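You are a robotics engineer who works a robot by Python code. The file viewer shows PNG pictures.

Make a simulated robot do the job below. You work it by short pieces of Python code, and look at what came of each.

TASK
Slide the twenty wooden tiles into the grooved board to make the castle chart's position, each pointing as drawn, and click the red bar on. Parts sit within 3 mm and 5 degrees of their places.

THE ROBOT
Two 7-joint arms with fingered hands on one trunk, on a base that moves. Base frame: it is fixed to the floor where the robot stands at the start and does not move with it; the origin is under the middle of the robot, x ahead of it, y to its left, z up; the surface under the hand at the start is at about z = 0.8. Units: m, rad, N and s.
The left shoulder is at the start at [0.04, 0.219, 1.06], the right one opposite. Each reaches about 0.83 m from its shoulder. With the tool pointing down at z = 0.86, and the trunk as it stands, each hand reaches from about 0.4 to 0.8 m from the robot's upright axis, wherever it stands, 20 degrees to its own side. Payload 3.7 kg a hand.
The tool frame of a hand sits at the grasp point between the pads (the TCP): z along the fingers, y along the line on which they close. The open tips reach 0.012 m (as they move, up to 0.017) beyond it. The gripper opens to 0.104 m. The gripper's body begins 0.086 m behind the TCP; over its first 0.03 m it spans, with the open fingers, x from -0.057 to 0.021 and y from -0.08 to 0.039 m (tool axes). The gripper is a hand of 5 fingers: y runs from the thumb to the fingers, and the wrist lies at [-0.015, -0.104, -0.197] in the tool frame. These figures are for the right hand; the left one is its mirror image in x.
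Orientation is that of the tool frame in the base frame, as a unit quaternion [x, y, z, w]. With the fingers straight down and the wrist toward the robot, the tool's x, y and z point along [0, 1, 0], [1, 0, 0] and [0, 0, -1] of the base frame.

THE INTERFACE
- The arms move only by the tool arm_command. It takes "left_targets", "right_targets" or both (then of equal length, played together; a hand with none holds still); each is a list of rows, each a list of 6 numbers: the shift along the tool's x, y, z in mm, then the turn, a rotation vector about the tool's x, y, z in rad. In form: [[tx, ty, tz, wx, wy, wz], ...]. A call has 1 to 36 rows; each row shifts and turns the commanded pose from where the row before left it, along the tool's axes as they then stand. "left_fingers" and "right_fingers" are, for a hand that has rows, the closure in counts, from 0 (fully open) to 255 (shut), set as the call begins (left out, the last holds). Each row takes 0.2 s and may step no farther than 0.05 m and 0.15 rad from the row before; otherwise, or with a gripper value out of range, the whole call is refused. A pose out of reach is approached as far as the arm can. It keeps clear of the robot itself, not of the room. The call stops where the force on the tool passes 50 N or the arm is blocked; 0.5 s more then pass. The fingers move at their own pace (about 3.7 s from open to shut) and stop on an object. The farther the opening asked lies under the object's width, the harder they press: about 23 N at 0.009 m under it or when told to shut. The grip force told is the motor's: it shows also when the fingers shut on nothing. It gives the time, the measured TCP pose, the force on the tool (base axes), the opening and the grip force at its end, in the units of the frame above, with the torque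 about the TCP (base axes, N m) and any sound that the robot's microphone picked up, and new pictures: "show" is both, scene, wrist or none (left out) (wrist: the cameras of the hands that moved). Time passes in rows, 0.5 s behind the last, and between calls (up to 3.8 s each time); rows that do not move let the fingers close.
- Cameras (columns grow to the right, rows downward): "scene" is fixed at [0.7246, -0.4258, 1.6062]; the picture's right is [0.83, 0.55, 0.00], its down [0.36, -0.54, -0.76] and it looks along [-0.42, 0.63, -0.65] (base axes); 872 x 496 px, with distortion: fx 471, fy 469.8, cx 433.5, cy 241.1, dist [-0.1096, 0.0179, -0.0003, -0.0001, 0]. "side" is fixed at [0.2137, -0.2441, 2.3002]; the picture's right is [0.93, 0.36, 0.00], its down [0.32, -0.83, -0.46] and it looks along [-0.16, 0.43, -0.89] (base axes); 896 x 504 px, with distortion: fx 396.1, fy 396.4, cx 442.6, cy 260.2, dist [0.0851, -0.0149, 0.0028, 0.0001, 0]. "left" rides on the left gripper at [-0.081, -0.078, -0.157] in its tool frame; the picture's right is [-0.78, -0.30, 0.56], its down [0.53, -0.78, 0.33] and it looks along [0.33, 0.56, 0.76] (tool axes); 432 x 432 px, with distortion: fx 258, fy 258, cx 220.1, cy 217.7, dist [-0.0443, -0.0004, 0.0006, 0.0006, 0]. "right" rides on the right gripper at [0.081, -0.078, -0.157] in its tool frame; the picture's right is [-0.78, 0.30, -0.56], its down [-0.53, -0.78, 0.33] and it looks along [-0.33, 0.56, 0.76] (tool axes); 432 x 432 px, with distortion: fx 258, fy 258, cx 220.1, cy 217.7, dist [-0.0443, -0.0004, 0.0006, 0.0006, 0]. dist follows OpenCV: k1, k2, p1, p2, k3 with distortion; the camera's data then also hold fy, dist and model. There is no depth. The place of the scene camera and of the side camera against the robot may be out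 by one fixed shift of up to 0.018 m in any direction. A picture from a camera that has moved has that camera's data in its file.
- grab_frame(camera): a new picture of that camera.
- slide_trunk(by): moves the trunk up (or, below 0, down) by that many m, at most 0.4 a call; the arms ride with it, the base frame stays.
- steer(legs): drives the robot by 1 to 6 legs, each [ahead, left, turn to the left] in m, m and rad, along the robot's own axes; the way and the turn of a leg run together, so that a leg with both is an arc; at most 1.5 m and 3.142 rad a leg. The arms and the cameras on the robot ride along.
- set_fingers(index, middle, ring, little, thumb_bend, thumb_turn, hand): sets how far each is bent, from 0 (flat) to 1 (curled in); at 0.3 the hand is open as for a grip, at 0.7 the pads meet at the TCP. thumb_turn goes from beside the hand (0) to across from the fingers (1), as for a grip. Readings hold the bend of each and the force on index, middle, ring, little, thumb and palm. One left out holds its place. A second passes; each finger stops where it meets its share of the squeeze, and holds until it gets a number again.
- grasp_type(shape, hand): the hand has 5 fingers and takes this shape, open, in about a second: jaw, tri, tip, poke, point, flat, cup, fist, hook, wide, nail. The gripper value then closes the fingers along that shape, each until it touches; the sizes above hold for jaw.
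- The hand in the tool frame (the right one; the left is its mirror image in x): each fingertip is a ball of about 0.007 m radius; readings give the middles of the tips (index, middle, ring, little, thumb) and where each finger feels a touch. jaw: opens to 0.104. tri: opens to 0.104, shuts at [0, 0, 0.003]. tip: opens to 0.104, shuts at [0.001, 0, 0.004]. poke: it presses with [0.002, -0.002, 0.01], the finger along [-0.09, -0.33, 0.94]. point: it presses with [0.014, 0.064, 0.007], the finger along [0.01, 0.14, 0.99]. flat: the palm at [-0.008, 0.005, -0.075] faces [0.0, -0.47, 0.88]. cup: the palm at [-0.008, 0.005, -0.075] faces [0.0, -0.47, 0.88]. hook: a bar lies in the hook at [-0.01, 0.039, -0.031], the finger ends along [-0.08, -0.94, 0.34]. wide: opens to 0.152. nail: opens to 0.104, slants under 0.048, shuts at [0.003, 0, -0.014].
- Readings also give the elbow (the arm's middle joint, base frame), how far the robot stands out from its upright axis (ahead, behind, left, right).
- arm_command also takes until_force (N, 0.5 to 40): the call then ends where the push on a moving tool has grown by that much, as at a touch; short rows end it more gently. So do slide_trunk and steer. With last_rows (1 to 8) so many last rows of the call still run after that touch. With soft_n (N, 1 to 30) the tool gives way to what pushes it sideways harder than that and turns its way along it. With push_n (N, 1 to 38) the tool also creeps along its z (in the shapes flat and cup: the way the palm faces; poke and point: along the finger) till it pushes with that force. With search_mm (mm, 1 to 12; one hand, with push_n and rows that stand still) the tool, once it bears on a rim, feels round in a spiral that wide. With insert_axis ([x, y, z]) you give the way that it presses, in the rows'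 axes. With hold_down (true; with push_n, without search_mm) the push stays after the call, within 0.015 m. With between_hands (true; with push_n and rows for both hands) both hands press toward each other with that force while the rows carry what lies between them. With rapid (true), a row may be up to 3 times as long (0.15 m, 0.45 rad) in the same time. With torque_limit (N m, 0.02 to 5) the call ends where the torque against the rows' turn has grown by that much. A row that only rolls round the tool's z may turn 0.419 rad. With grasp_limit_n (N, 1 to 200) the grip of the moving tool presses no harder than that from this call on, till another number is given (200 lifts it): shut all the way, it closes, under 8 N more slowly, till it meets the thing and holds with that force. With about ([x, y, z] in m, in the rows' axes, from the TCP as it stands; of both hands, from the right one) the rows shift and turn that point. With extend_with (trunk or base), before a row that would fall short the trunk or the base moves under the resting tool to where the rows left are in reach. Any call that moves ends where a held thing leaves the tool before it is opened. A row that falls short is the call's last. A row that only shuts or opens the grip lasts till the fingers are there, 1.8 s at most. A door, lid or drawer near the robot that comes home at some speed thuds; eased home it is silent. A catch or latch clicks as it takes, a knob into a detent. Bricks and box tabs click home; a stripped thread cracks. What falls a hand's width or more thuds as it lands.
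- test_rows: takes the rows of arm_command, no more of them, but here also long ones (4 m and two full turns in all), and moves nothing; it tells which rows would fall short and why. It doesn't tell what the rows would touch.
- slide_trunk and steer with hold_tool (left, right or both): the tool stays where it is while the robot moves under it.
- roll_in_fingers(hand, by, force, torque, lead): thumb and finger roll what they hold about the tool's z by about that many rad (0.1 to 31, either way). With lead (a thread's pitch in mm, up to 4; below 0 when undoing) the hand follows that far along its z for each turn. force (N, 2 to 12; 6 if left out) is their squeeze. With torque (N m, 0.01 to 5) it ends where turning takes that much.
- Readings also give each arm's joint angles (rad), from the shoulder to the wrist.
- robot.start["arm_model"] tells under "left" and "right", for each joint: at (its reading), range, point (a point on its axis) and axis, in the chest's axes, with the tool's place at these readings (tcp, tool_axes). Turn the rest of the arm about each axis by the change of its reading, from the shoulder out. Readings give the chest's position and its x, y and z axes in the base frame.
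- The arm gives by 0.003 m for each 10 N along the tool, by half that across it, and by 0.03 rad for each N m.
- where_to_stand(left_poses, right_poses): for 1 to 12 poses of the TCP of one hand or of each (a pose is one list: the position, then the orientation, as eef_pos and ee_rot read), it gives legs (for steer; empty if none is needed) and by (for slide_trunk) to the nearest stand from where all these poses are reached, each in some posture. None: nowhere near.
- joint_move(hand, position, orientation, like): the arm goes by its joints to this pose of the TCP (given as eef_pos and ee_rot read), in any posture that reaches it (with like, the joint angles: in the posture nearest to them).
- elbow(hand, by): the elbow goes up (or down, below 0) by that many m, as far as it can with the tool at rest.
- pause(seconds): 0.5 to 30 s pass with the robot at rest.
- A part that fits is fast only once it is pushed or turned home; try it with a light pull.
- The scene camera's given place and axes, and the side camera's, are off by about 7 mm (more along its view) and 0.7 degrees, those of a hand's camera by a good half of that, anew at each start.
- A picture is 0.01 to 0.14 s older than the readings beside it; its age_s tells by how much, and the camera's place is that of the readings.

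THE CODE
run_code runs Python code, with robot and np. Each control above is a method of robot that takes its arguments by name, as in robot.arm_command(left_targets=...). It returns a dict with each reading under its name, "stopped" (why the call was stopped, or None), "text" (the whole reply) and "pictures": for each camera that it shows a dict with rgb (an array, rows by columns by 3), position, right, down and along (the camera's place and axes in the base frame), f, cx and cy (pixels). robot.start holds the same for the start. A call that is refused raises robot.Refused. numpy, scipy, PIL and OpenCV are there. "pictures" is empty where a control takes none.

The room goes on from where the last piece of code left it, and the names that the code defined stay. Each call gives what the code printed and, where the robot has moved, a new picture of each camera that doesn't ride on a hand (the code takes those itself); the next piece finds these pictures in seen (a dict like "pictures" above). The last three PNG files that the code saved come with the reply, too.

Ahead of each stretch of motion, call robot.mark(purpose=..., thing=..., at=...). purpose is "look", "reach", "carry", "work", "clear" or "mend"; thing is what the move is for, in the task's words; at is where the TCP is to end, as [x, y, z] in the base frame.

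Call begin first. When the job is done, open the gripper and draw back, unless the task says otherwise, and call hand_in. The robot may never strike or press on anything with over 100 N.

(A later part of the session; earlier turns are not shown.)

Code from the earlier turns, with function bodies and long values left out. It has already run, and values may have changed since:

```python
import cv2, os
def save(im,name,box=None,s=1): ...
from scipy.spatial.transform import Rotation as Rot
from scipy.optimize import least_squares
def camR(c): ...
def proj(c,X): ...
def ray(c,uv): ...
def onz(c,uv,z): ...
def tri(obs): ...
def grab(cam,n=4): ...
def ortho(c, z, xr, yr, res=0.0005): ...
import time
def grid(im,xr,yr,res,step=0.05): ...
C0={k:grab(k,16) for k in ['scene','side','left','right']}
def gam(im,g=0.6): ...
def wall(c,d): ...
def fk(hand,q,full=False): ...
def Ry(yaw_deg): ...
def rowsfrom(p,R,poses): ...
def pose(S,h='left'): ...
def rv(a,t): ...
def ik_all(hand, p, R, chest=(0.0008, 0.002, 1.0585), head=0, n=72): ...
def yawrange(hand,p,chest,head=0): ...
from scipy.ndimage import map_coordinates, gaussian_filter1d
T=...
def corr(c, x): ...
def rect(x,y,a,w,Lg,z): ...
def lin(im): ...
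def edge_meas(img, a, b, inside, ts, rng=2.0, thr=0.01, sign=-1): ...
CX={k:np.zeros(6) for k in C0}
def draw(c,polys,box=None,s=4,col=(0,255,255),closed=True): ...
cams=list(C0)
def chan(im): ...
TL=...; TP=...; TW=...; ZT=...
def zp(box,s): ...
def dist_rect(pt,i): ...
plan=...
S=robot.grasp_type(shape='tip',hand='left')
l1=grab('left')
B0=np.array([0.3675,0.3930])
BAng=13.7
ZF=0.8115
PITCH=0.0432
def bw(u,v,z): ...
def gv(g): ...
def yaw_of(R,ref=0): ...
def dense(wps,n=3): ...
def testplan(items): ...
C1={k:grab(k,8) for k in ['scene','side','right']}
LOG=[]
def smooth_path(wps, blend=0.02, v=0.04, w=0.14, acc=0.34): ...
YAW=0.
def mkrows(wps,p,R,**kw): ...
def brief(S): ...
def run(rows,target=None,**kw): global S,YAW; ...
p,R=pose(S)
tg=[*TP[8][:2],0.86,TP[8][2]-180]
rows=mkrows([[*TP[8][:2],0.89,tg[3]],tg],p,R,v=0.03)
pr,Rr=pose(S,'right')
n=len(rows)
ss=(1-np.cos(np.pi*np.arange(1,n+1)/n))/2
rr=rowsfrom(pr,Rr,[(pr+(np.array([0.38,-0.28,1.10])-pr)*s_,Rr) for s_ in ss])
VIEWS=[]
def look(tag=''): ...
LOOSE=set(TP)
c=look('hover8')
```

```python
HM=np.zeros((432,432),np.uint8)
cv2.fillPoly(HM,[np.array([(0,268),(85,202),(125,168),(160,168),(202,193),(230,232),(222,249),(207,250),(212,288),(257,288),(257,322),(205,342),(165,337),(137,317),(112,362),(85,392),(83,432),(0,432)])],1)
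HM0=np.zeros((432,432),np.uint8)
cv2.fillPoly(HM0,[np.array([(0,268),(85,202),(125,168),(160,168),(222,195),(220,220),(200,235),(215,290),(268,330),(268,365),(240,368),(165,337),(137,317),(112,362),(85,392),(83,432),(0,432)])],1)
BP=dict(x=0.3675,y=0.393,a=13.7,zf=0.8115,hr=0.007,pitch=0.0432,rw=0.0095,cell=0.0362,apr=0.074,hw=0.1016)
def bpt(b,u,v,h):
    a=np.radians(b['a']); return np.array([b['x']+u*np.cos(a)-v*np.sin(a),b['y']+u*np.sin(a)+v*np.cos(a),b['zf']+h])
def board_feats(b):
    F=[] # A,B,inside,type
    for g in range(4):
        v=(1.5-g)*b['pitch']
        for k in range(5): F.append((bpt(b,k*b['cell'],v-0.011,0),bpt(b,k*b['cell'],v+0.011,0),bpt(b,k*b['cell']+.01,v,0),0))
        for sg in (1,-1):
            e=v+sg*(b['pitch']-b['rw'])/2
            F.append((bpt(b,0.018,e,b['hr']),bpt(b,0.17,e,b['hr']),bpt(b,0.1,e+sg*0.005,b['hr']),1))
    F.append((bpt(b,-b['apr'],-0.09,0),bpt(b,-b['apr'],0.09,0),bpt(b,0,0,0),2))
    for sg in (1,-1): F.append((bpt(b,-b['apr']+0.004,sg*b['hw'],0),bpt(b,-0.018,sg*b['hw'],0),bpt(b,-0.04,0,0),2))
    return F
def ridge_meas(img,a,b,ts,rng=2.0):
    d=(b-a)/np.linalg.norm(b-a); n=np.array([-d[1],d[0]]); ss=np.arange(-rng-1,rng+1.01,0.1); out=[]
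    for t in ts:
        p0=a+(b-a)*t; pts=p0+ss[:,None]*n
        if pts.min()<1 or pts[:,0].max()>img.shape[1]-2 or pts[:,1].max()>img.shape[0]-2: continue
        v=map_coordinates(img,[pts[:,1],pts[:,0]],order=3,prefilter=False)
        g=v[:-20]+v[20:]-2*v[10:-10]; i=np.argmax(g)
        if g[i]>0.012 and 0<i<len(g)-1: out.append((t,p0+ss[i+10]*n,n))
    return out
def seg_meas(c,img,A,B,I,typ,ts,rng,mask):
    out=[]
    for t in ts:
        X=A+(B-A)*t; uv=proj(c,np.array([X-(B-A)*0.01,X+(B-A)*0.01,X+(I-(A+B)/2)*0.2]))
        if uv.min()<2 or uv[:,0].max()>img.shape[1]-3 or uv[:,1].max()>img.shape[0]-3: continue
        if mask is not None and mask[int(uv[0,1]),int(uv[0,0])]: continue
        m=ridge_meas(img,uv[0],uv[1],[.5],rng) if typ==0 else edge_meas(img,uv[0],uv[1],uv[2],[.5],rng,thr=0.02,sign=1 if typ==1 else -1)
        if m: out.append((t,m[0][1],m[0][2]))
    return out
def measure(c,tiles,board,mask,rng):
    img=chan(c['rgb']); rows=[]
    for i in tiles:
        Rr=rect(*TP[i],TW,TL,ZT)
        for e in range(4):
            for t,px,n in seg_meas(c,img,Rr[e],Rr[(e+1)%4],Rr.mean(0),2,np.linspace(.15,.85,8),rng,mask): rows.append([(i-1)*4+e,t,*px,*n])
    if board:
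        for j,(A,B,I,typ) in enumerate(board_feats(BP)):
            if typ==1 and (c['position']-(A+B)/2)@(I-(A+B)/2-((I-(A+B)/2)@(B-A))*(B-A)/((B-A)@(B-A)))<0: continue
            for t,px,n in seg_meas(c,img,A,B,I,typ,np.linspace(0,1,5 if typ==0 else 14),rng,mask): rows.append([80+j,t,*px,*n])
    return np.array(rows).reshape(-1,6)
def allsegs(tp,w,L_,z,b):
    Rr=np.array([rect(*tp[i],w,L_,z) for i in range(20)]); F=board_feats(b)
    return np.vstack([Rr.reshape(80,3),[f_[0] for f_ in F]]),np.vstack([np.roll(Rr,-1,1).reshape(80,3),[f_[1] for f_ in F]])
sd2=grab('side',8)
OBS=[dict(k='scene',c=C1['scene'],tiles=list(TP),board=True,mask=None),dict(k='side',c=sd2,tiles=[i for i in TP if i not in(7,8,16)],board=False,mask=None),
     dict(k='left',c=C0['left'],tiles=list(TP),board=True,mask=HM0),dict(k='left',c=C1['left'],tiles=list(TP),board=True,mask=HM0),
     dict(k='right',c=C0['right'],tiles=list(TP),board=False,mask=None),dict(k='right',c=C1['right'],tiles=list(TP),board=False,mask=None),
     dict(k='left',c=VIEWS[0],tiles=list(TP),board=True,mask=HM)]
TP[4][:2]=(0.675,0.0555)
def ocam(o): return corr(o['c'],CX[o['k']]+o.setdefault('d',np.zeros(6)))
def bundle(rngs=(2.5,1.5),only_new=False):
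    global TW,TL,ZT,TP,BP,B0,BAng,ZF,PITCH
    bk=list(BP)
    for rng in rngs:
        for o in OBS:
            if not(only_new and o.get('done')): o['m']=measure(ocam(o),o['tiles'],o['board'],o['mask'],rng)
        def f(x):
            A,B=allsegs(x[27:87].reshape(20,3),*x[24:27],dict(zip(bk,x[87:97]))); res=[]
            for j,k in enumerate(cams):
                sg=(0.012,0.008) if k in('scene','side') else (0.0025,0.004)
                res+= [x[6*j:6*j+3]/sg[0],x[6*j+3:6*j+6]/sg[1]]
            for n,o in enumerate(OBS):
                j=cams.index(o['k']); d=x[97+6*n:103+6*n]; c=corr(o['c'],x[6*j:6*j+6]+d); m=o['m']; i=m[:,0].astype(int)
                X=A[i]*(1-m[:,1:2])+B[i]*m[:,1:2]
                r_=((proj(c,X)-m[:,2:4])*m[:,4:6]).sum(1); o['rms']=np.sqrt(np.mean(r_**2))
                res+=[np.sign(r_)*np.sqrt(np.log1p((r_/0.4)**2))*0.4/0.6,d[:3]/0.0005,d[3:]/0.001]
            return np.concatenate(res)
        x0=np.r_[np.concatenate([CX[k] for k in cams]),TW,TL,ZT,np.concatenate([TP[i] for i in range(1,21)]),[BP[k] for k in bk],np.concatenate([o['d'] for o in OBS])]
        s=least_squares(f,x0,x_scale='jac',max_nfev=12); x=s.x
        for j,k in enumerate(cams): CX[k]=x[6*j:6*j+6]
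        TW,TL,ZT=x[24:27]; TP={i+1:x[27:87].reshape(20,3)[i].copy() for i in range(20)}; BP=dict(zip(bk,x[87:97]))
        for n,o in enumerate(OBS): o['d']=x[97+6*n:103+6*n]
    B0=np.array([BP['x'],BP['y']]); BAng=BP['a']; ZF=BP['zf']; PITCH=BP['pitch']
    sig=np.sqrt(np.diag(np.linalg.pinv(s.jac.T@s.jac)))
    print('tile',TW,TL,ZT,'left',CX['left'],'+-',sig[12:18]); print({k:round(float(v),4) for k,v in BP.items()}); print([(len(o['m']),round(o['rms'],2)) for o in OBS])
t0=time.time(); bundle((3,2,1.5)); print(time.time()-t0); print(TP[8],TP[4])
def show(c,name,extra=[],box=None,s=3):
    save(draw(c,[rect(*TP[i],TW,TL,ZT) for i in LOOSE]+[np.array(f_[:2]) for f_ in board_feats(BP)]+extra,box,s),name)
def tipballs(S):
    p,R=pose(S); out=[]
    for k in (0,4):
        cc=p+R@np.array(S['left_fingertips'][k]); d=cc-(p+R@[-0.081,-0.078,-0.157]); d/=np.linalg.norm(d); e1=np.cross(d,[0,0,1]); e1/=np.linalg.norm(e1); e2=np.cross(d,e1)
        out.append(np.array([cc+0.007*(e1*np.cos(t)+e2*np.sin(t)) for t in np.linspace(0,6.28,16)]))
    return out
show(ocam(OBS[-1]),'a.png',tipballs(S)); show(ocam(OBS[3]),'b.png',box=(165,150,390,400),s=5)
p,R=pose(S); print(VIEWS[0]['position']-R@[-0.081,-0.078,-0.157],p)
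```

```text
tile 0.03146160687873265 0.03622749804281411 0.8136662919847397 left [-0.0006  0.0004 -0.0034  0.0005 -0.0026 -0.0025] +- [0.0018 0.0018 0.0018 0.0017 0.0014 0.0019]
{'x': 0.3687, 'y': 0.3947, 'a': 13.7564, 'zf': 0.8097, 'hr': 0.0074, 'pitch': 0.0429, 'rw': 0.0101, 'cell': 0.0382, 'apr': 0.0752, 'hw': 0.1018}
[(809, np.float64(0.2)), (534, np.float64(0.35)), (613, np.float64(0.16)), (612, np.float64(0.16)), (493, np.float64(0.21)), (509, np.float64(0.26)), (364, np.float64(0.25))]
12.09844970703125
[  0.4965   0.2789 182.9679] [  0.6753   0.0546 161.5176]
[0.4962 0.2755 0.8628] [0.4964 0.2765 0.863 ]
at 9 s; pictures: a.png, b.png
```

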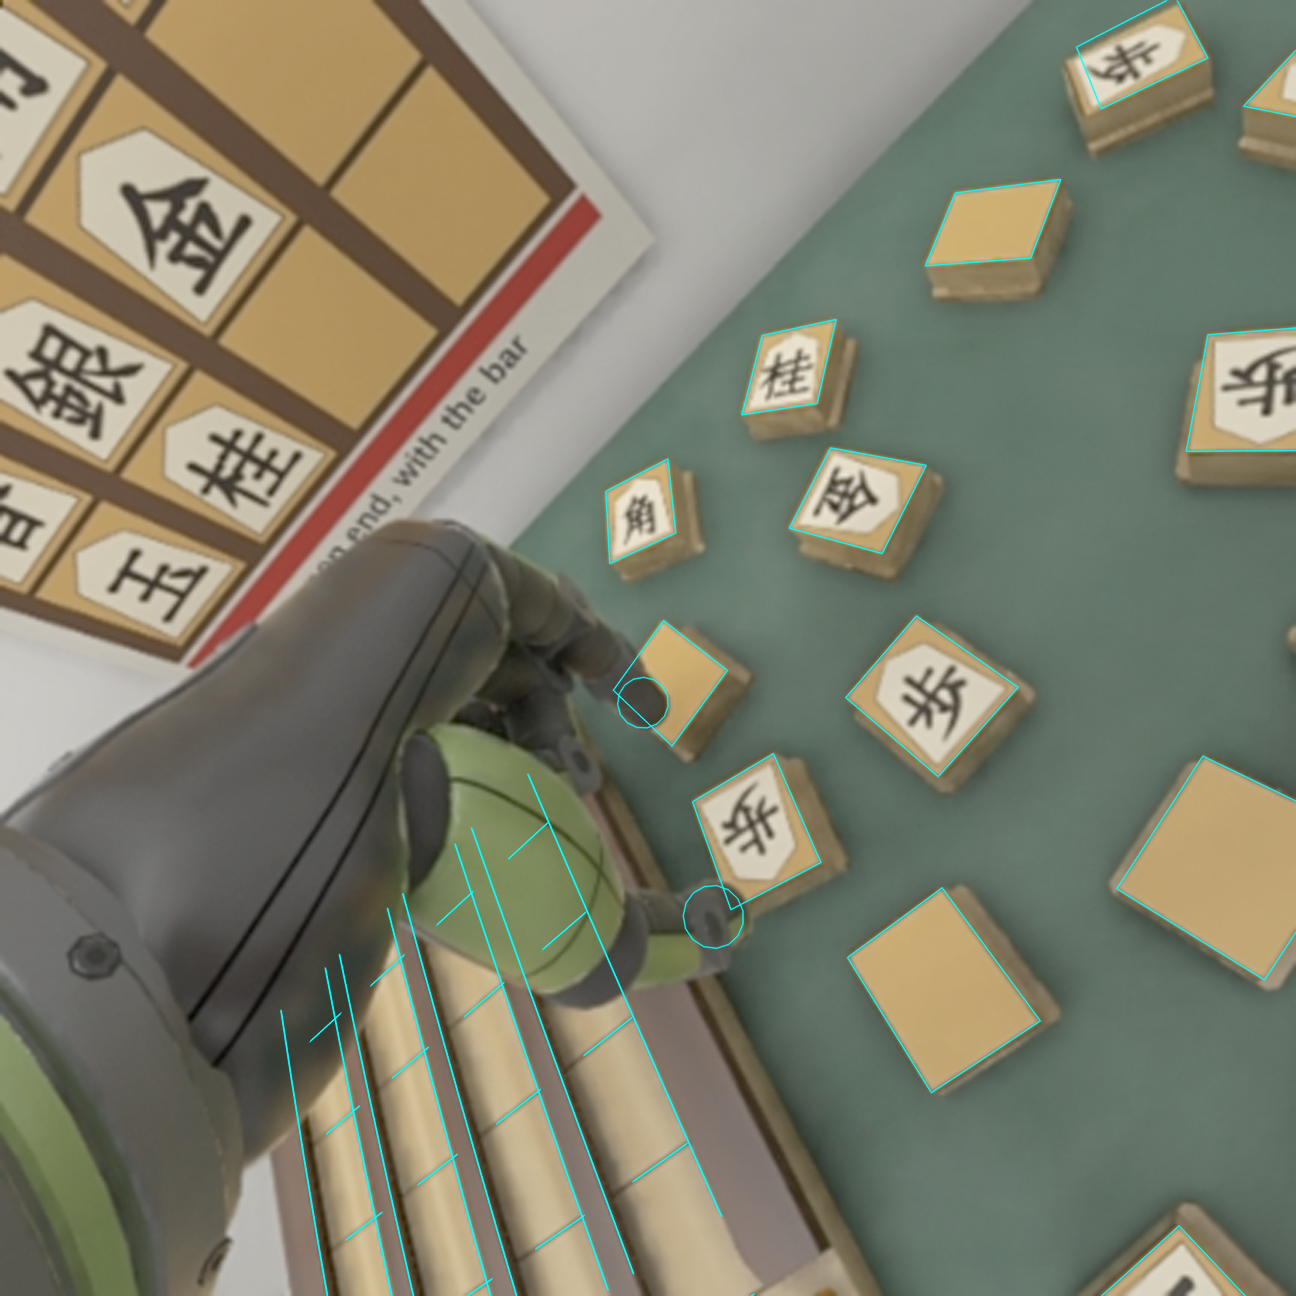

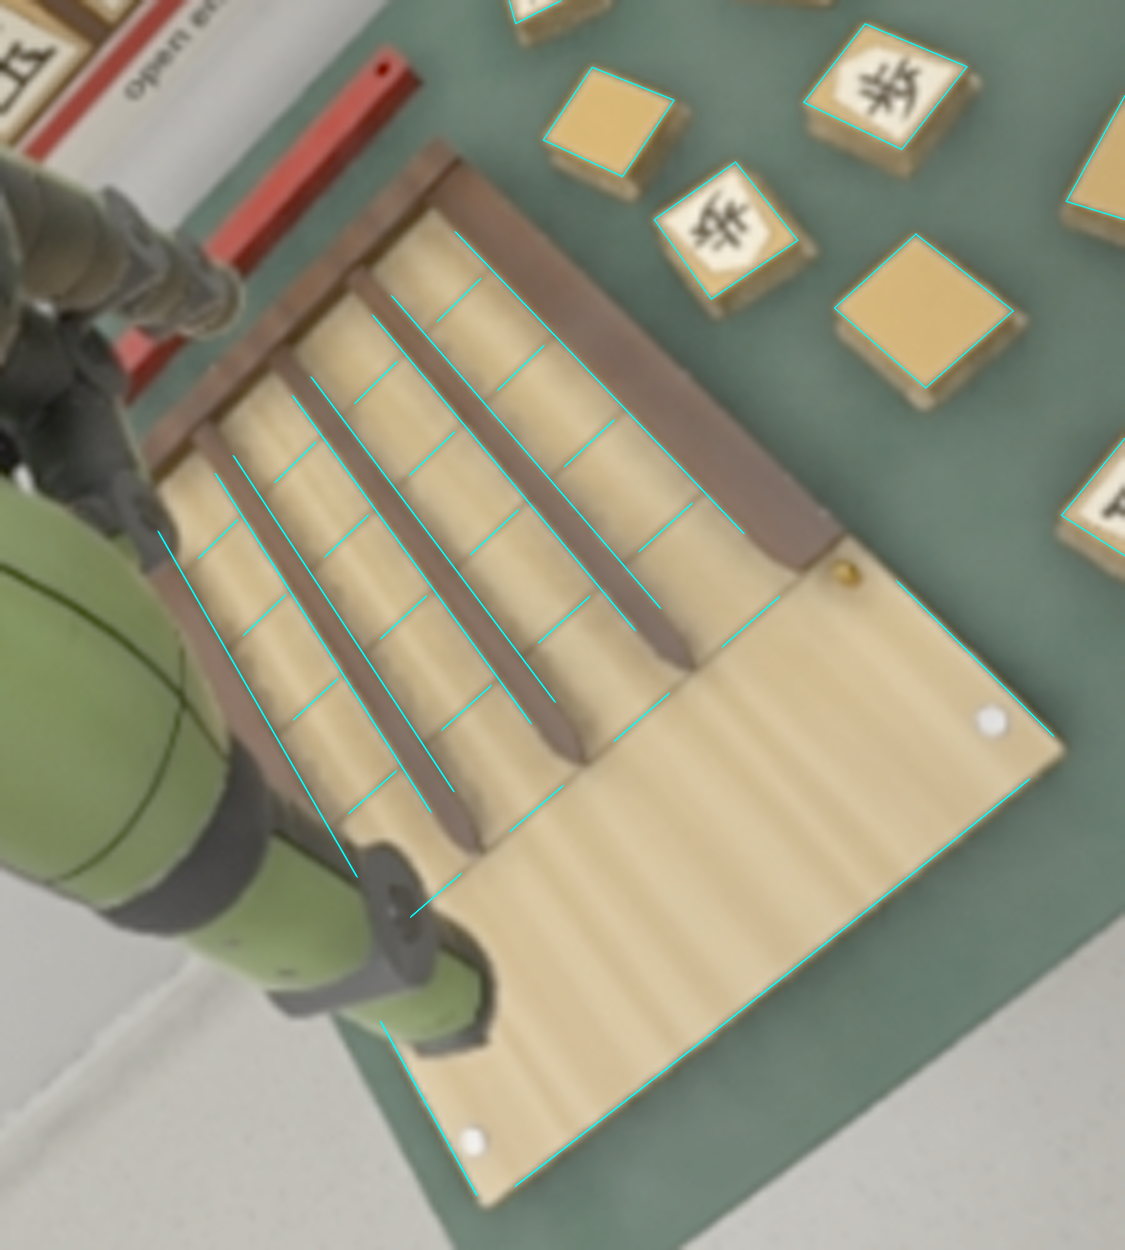

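```python
def patch(c,x,y,a,z,half=0.03,n=130):
    a=np.radians(a); u=np.array([np.cos(a),np.sin(a),0]); v=np.array([-np.sin(a),np.cos(a),0]); s=np.linspace(half,-half,n)
    G=np.array([x,y,z])+s[:,None,None]*u+s[None,:,None]*v; uv=proj(c,G).astype(np.float32)
    return gam(cv2.remap(c['rgb'],uv[...,0],uv[...,1],cv2.INTER_CUBIC),0.8)
TP[4]=np.array([0.673,0.0555,-108.]); bundle((3,2,1.5))
rowsim=[]
for ids in (range(1,11),range(11,21)):
    for o in (OBS[0],OBS[2],OBS[4],OBS[6]):
        ims=[patch(ocam(o),*TP[i],ZT) for i in ids]
        for i,im in zip(ids,ims): cv2.putText(im,str(i),(2,14),0,0.5,(255,255,0),1)
        rowsim.append(np.hstack(ims))
save(np.vstack(rowsim),'a.png')
save(gam(VIEWS[0]['rgb']),'b.png',(195,130,365,320),7)
# per-tile free length / width
for i in TP:
    def f(x):
        Rr=rect(*x[:3],x[3],x[4],ZT); res=[]
        for o in OBS:
            m=o['m']; m=m[(m[:,0]//4==i-1)]; e=(m[:,0]%4).astype(int)
            if len(m): res.append(((proj(ocam(o),Rr[e]*(1-m[:,1:2])+Rr[(e+1)%4]*m[:,1:2])-m[:,2:4])*m[:,4:6]).sum(1))
        return np.concatenate(res)
    s=least_squares(f,np.r_[TP[i],TW,TL],x_scale='jac',loss='soft_l1',f_scale=0.3); print(i,T[i][0],s.x,round(np.std(s.fun),2),len(s.fun))
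```

```text
tile 0.031459834375432885 0.03620514964239348 0.8136748750937073 left [-0.0006  0.0004 -0.0034  0.0006 -0.0026 -0.0027] +- [0.0018 0.0018 0.0018 0.0016 0.0014 0.0018]
{'x': 0.3687, 'y': 0.3947, 'a': 13.7638, 'zf': 0.8097, 'hr': 0.0074, 'pitch': 0.0429, 'rw': 0.0101, 'cell': 0.0382, 'apr': 0.0752, 'hw': 0.1018}
[(825, np.float64(0.2)), (538, np.float64(0.29)), (629, np.float64(0.17)), (628, np.float64(0.17)), (509, np.float64(0.21)), (525, np.float64(0.26)), (380, np.float64(0.24))]
1 kaku [  0.6349   0.2811 -12.257    0.0313   0.0359] 0.19 224
2 kei [  0.6504   0.2044 -34.9669   0.0313   0.0356] 0.19 223
3 blank [ 0.649   0.1231 43.6801  0.0315  0.0364] 0.18 224
4 fu [   0.6739    0.0573 -108.3674    0.0314    0.0358] 0.21 224
5 kin [ 0.6146  0.0311 18.4768  0.0315  0.0361] 0.25 197
6 kin [   0.5815    0.2065 -141.506     0.0316    0.0361] 0.31 223
7 blank [ 0.5586  0.2913 27.4012  0.0315  0.0366] 0.11 156
8 fu [  0.4966   0.2789 182.9559   0.0316   0.0362] 0.23 122
9 fu [ 0.5098  0.215  22.7969  0.0314  0.0362] 0.25 224
10 fu [  0.5392   0.1036 140.0383   0.0314   0.0359] 0.22 211
11 blank [  0.5477   0.0222 -95.2689   0.0316   0.0368] 0.17 128
12 kyo [   0.4836   -0.0007 -170.4697    0.0316    0.0362] 0.18 126
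13 blank [ 0.4702  0.0594 18.1616  0.0319  0.0367] 0.13 128
14 fu [  0.4659   0.1159 -92.8803   0.0314   0.0364] 0.2 164
15 blank [  0.4415   0.1735 -58.1773   0.0312   0.0363] 0.23 207
16 blank [ 0.4394  0.2453 12.7847  0.0312  0.0361] 0.16 128
17 gyoku [   0.3596    0.2256 -157.2926    0.0314    0.0363] 0.22 131
18 fu [ 0.3764  0.1679 52.5408  0.0314  0.0361] 0.23 124
19 kei [ 0.3858  0.1068 14.378   0.0317  0.0367] 0.27 123
20 gin [ 0.4077  0.049  15.5586  0.032   0.0366] 0.23 127
at 9 s; pictures: a.png, b.png
```

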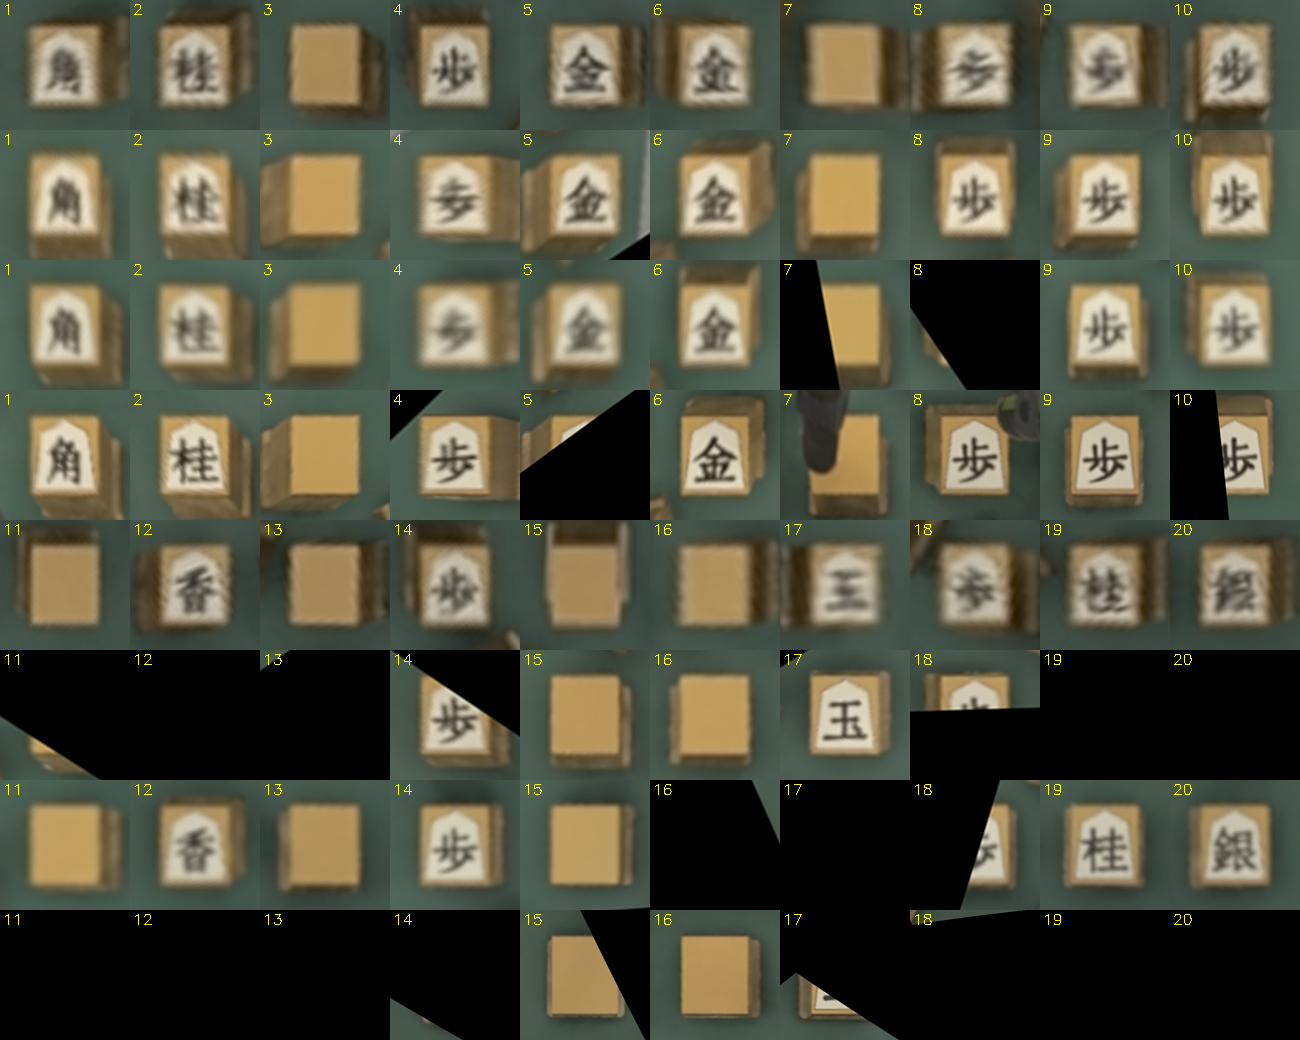

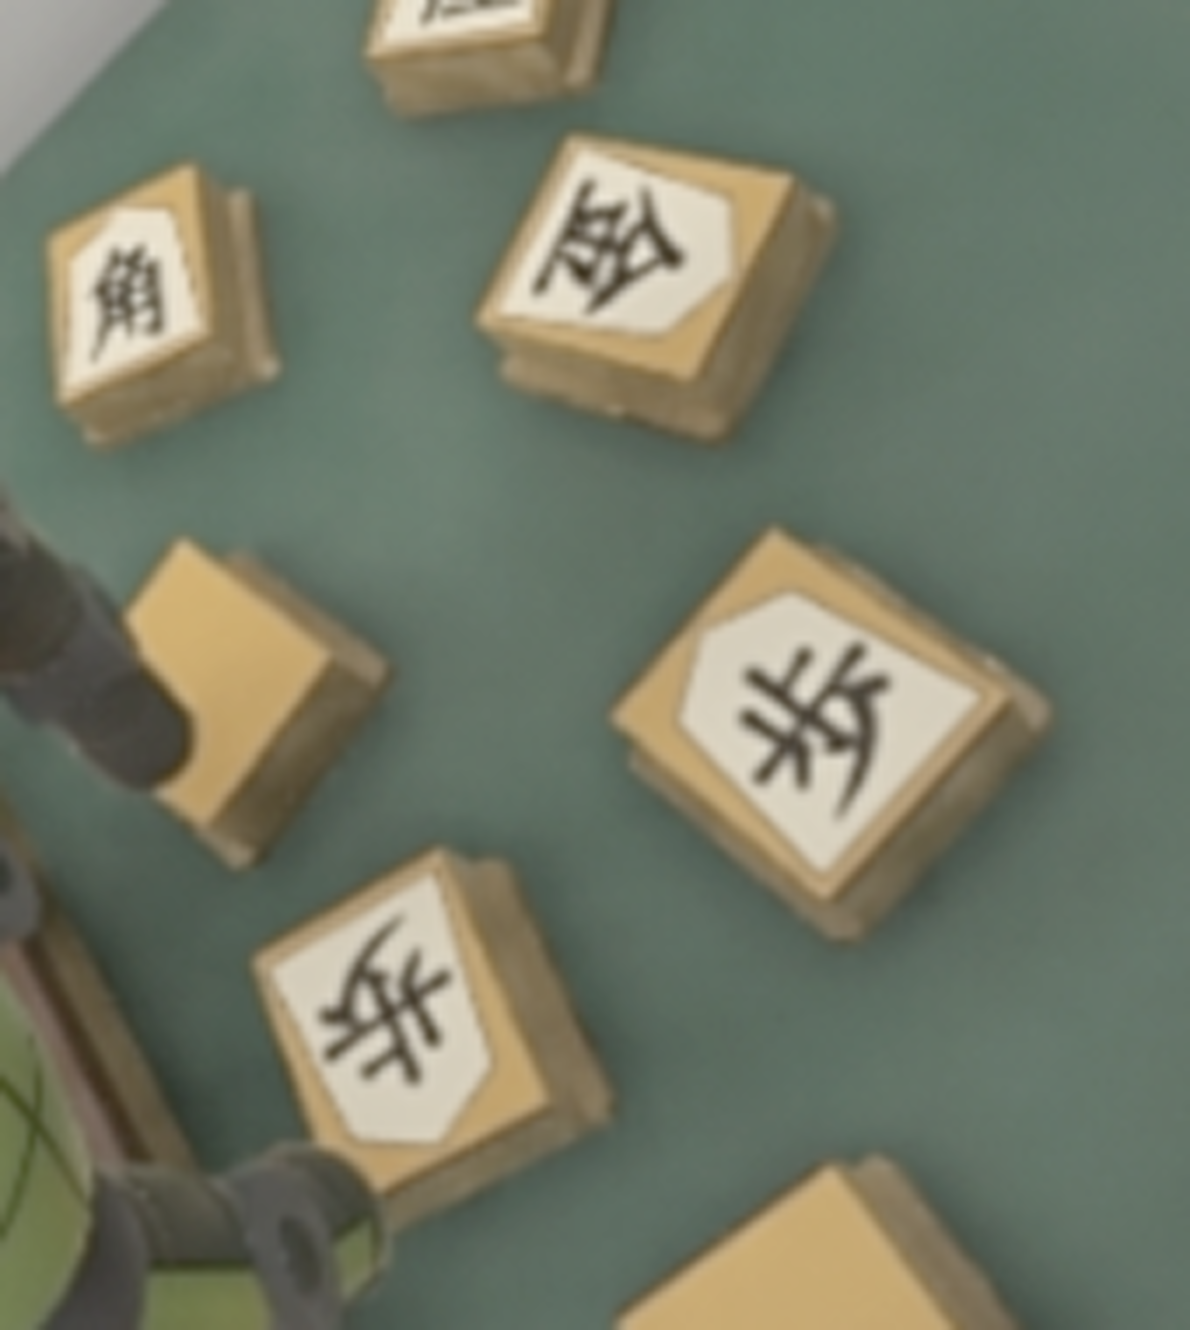

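```python
def cur():
    p,R=pose(S)
    if VIEWS and VIEWS[-1]['S'] is S: p=(p+VIEWS[-1]['position']-R@[-0.081,-0.078,-0.157])/2
    return p,R
def go(wps,v=0.035,blend=0.02,acc=0.34,w=0.14,**kw):
    p,R=cur(); rows=mkrows(wps,p,R,v=v,blend=blend,acc=acc,w=w); return run(rows,list(wps[-1]),**kw)
def fingers(n,**kw): return run([[0.]*6],None,left_fingers=n,**kw)
def fl(x): return [round(float(a),4) for a in x[:3]]
yw=TP[8][2]-180; tg=np.array([*TP[8][:2],ZT-0.0027])+Ry(yw)@[0,0.0007,0]
go([[*tg[:2],0.835,yw],[*tg,yw]],v=0.012,blend=0.01,until_force=4)
c=look('at8'); show(corr(c,CX['left']),'a.png',tipballs(S),box=(150,150,330,360),s=6)
print(cur()[0],tg)
```

```text
t=11.3 p [0.4969 0.2794 0.8131] yaw 2.9 tilt [ 0.001 -0.001] F [0.0, -0.1, 1.4] w 0.0456 g 0.0 ff 0.0 1.9 stop None [("left joints allow a turn about the tool's z of", [3.316, -1.396])]
[0.4972 0.2783 0.8133] [0.4973 0.2789 0.811 ]
at 11 s; pictures: scene, side, a.png
```

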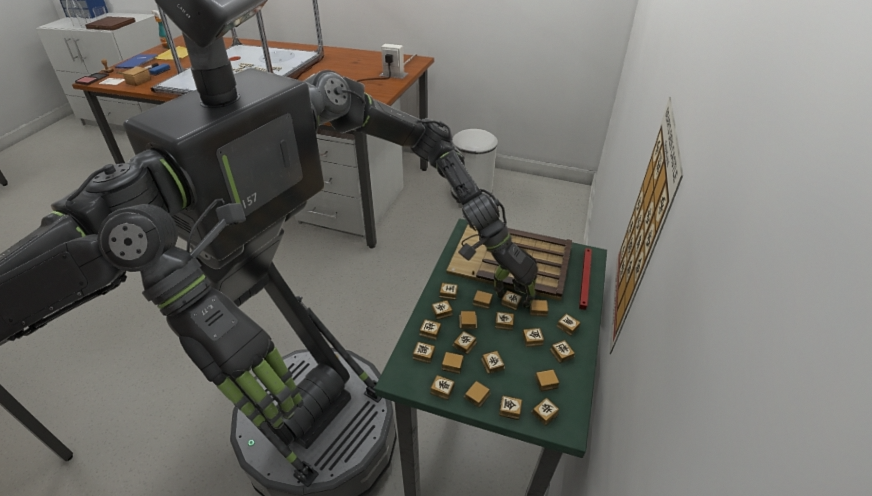

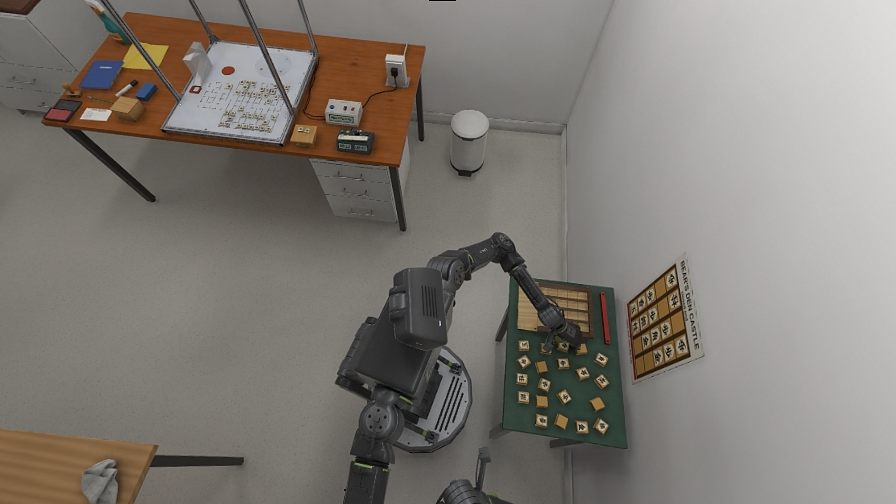

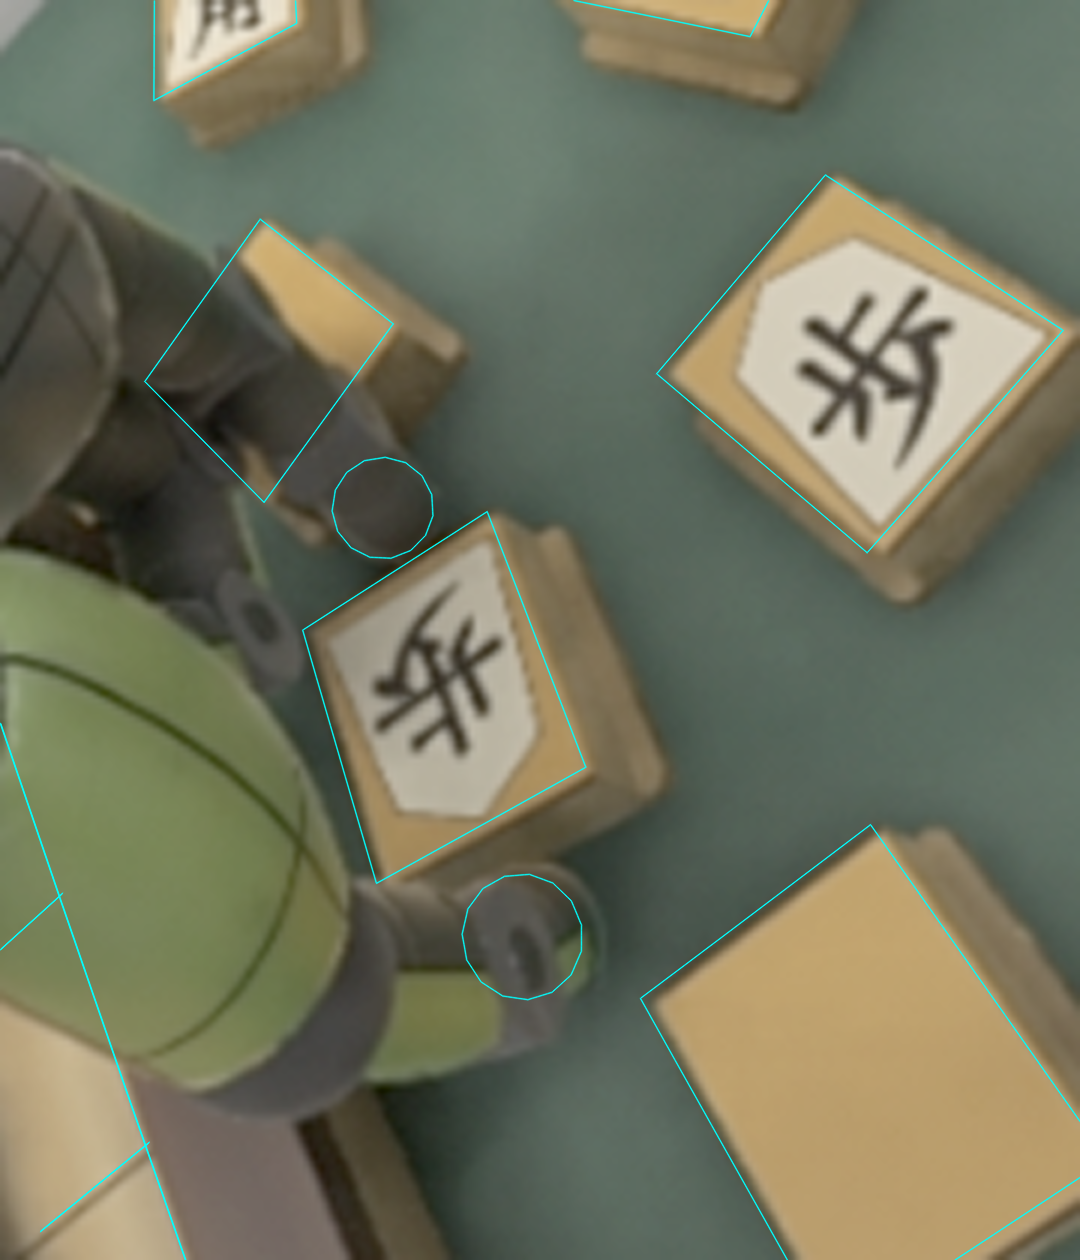

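```python
print(S['text'])
OBS.append(dict(k='left',c=VIEWS[-1],tiles=list(TP),board=True,mask=HM))
bundle((3,1.5)); print([o['d'] for o in OBS])
show(ocam(OBS[-1]),'a.png',tipballs(S))
s_=grab('scene',6); save(gam(s_['rgb']),'b.png',(465,240,565,335),10)
```

```text
time_s: 11.3
left_eef_pos: [0.4969, 0.2794, 0.8131]
left_ee_rot: [0.689, 0.725, 0.0, 0.001]
left_contact_force: [0.0, -0.1, 1.4]
left_wrist_torque: [-0.02, 0.08, -0.02]
left_width: 0.0456
left_grasp_force: 0.0
left_shape: tip
left_bend: [0.52, 0.93, 0.95, 0.96, 0.53, 1.0]
left_finger forces: [0.0, 0.0, 0.1, 0.0, 1.9, 0.1]
left_fingertips: [[-0.0001, 0.0299, 0.0036], [0.0086, -0.0049, -0.0473], [0.0252, -0.0068, -0.0557], [0.0364, -0.0082, -0.0622], [0.0003, -0.0313, 0.0028]]
left_touch: [-, -, -, -, [-0.0039, -0.0348, 0.0121]]
left_joint angles: [0.51, 0.906, -0.831, 1.805, 0.49, -1.058, 0.869]
left_elbow: [0.1507, 0.4591, 1.0336]
right_eef_pos: [0.3827, -0.2828, 1.1032]
right_ee_rot: [0.707, 0.707, -0.002, -0.001]
right_contact_force: [-0.3, 0.5, -0.5]
right_wrist_torque: [0.01, -0.03, -0.02]
right_width: 0.1037
right_grasp_force: 0.0
right_shape: jaw
right_bend: [0.3, 0.3, 0.3, 0.3, 0.3, 0.97]
right_finger forces: [0.0, 0.0, 0.0, 0.0, 0.0, 0.0]
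right_fingertips: [[0.0055, 0.0582, 0.0035], [-0.0109, 0.0592, 0.0036], [-0.028, 0.0592, -0.0001], [-0.0422, 0.0567, -0.0195], [0.0004, -0.0594, 0.0025]]
right_joint angles: [1.695, 1.396, -1.309, 2.379, -1.813, 1.463, -2.157]
right_elbow: [0.1179, -0.53, 1.2256]
left joints allow a turn about the tool's z of: [3.316, -1.396]
trunk travel left (down, up): [-0.447, 0.024]
robot x, y, heading: [0.0, -0.0018, 0.001]
stands out: [0.55, 0.309, 0.538, 0.596]
chest position: [0.0014, -0.0001, 1.2094]
chest axes: [[1.0, 0.0, -0.0012], [0.0, 1.0, 0.0003], [0.0012, -0.0003, 1.0]]
tile 0.03133877379380962 0.03615536181114815 0.8140906633005169 left [-0.0009  0.0001 -0.0032  0.0019 -0.0018 -0.0017] +- [0.0018 0.0018 0.0017 0.0015 0.0012 0.0018]
{'x': 0.3692, 'y': 0.3942, 'a': 13.6705, 'zf': 0.8101, 'hr': 0.0076, 'pitch': 0.0428, 'rw': 0.0099, 'cell': 0.0381, 'apr': 0.0751, 'hw': 0.1017}
[(825, np.float64(0.2)), (538, np.float64(0.29)), (630, np.float64(0.18)), (628, np.float64(0.18)), (509, np.float64(0.22)), (525, np.float64(0.27)), (381, np.float64(0.21)), (277, np.float64(0.24))]
[array([ 0.    ,  0.    , -0.    ,  0.    ,  0.0002,  0.0001]), array([-0.    ,  0.    ,  0.    , -0.0001,  0.    , -0.0001]), array([ 0.0004, -0.    ,  0.0004, -0.    ,  0.0004, -0.0004]), array([-0.    ,  0.0004, -0.0004, -0.0009, -0.0002,  0.    ]), array([-0.0004, -0.0002,  0.0001,  0.0002, -0.0005,  0.0003]), array([ 0.0003,  0.0002, -0.0001, -0.0001,  0.0008, -0.0001]), array([ 0.0002, -0.0005, -0.0009, -0.0001,  0.0001,  0.0005]), array([-0.0006,  0.0001,  0.0007,  0.0012, -0.0005, -0.0002])]
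at 11 s; pictures: a.png, b.png
```

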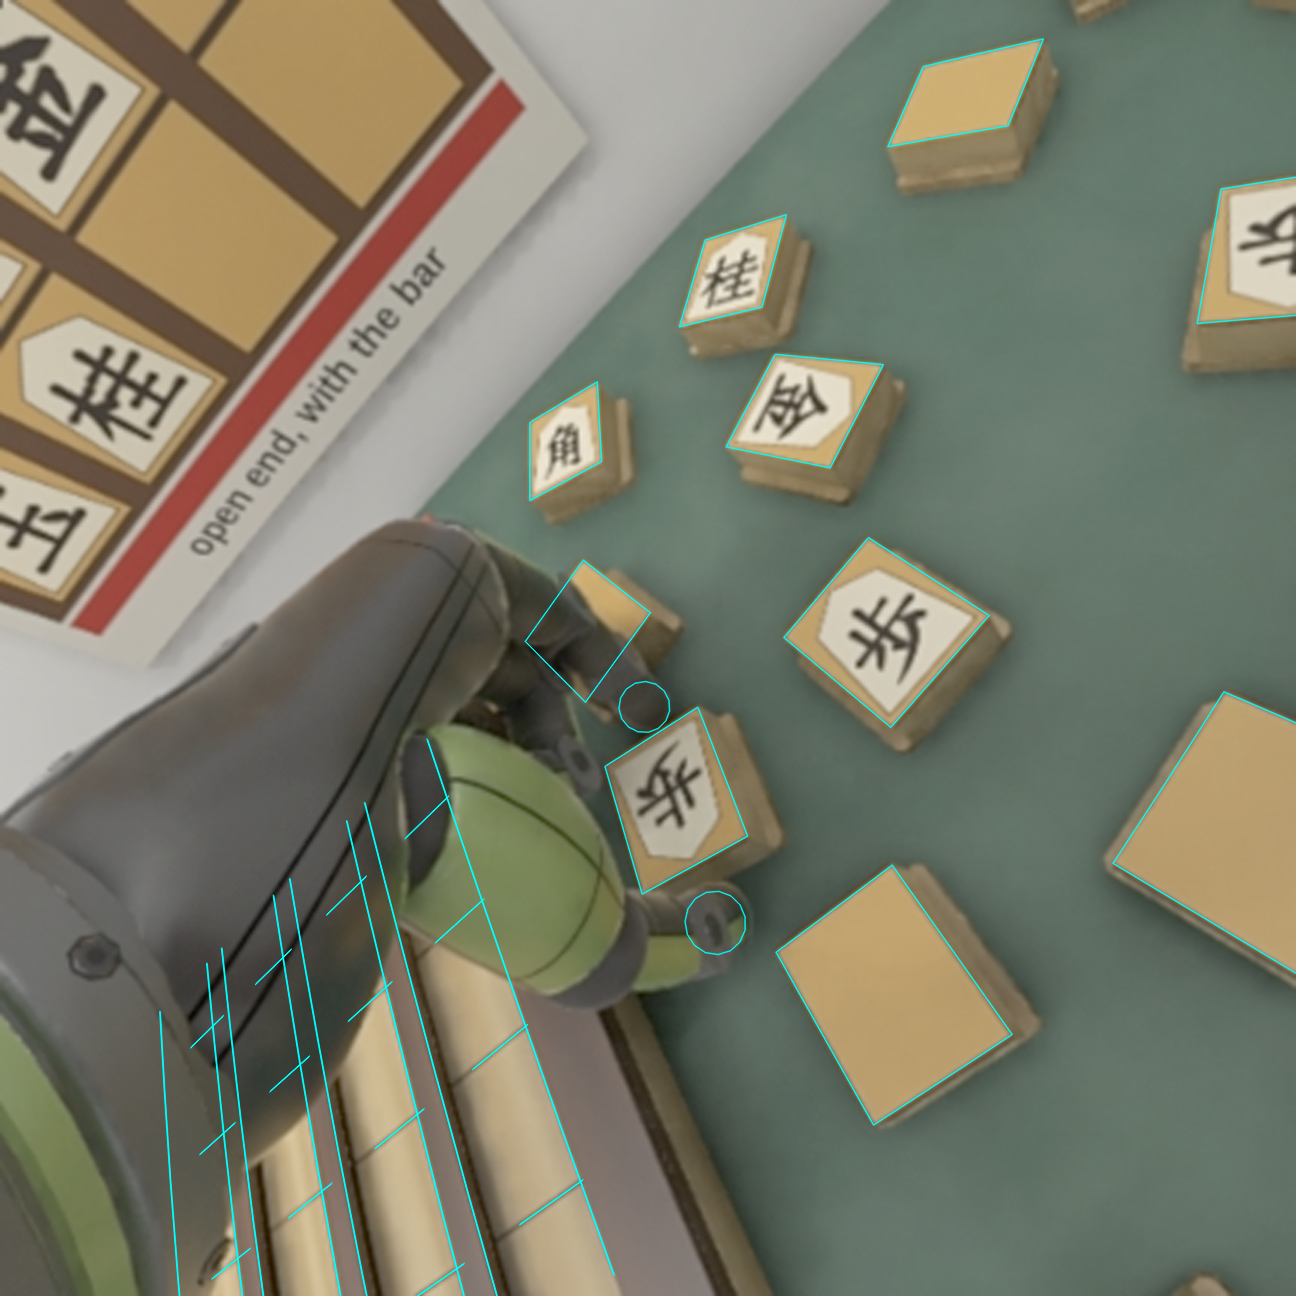

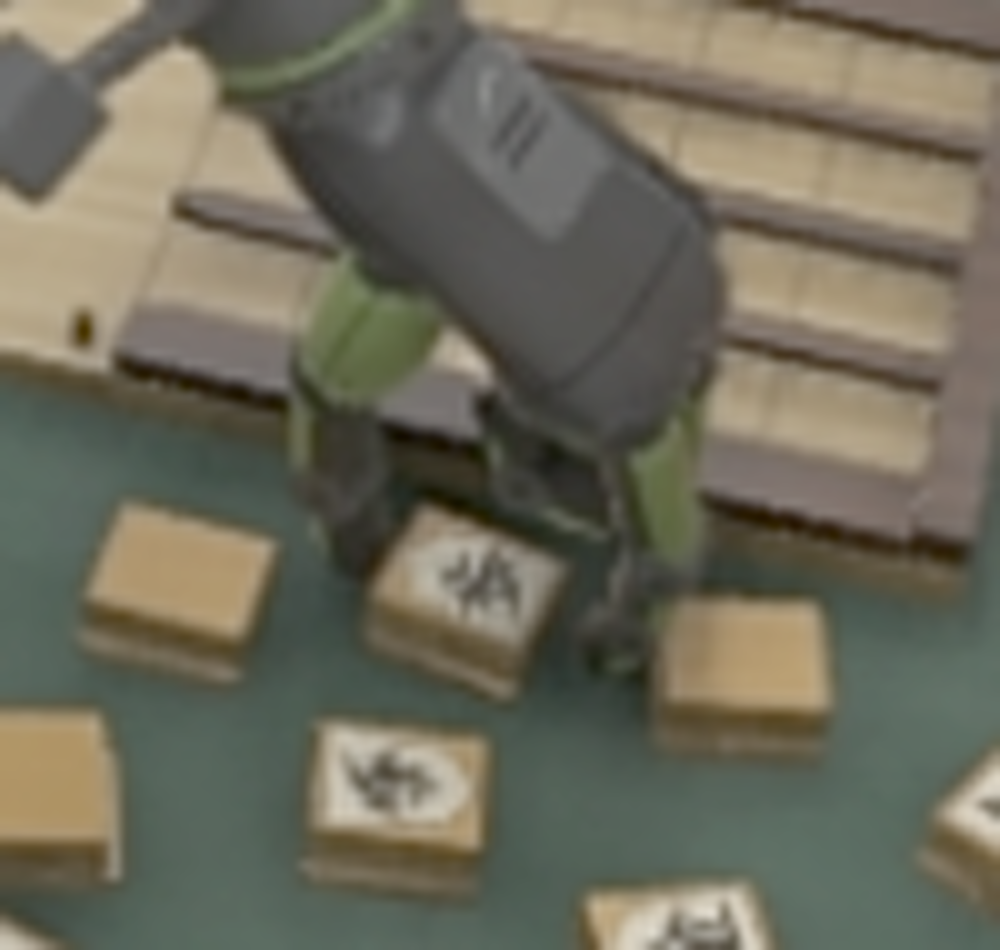

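```python
c=ocam(OBS[-1]); z3=zp((0,0),3)
for i,px,sg in [(2,(740,347),-1),(10,(1240,371),1),(3,(960,189),None)]:
    x,y,a=TP[i]; a=np.radians(a)
    n=np.array([np.cos(a),np.sin(a),0])*sg if sg else np.array([-np.sin(a),np.cos(a),0])
    d=ray(c,z3(*px))[0]
    print(i,[(c['position']+d*((np.array([x,y,0])@n+h-c['position']@n)/(d@n)))[2].round(4) for h in (0.018,0.019)])
run([[0,0,-1.5,0,0,0],[0]*6,[0]*6],None,left_fingers=255,grasp_limit_n=8)
print(S['left_fingertips'],S.get('left_touch'))
c=look('grip8'); show(corr(c,CX['left']),'a.png',tipballs(S),box=(150,150,330,360),s=6); print(cur()[0])
```

```text
2 [np.float64(0.799), np.float64(0.8)]
10 [np.float64(0.7967), np.float64(0.7981)]
3 [np.float64(0.7969), np.float64(0.7978)]
t=12.4 p [0.498  0.2798 0.8116] yaw 2.9 tilt [ 0.001 -0.001] F [0.2, -0.4, 0.3] w 0.0332 g 7.7 ff 5.0 5.8 stop None [('left_mean force', [-0.57, -0.4, 1.17]), ('right_mean force', [0.23, 0.14, 0.01]), ("left joints allow a turn about the tool's z of", [3.316, -1.396])]
[[-0.0002, 0.0243, 0.005], [0.009, -0.0044, -0.0492], [0.0257, -0.0069, -0.0576], [0.0365, -0.0077, -0.0635], [-0.0001, -0.0246, 0.0028]] [[0.0001, 0.0187, 0.0044], None, None, None, [-0.001, -0.0211, 0.0043]]
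[0.4983 0.2794 0.8129]
at 12 s; pictures: scene, side, a.png
```

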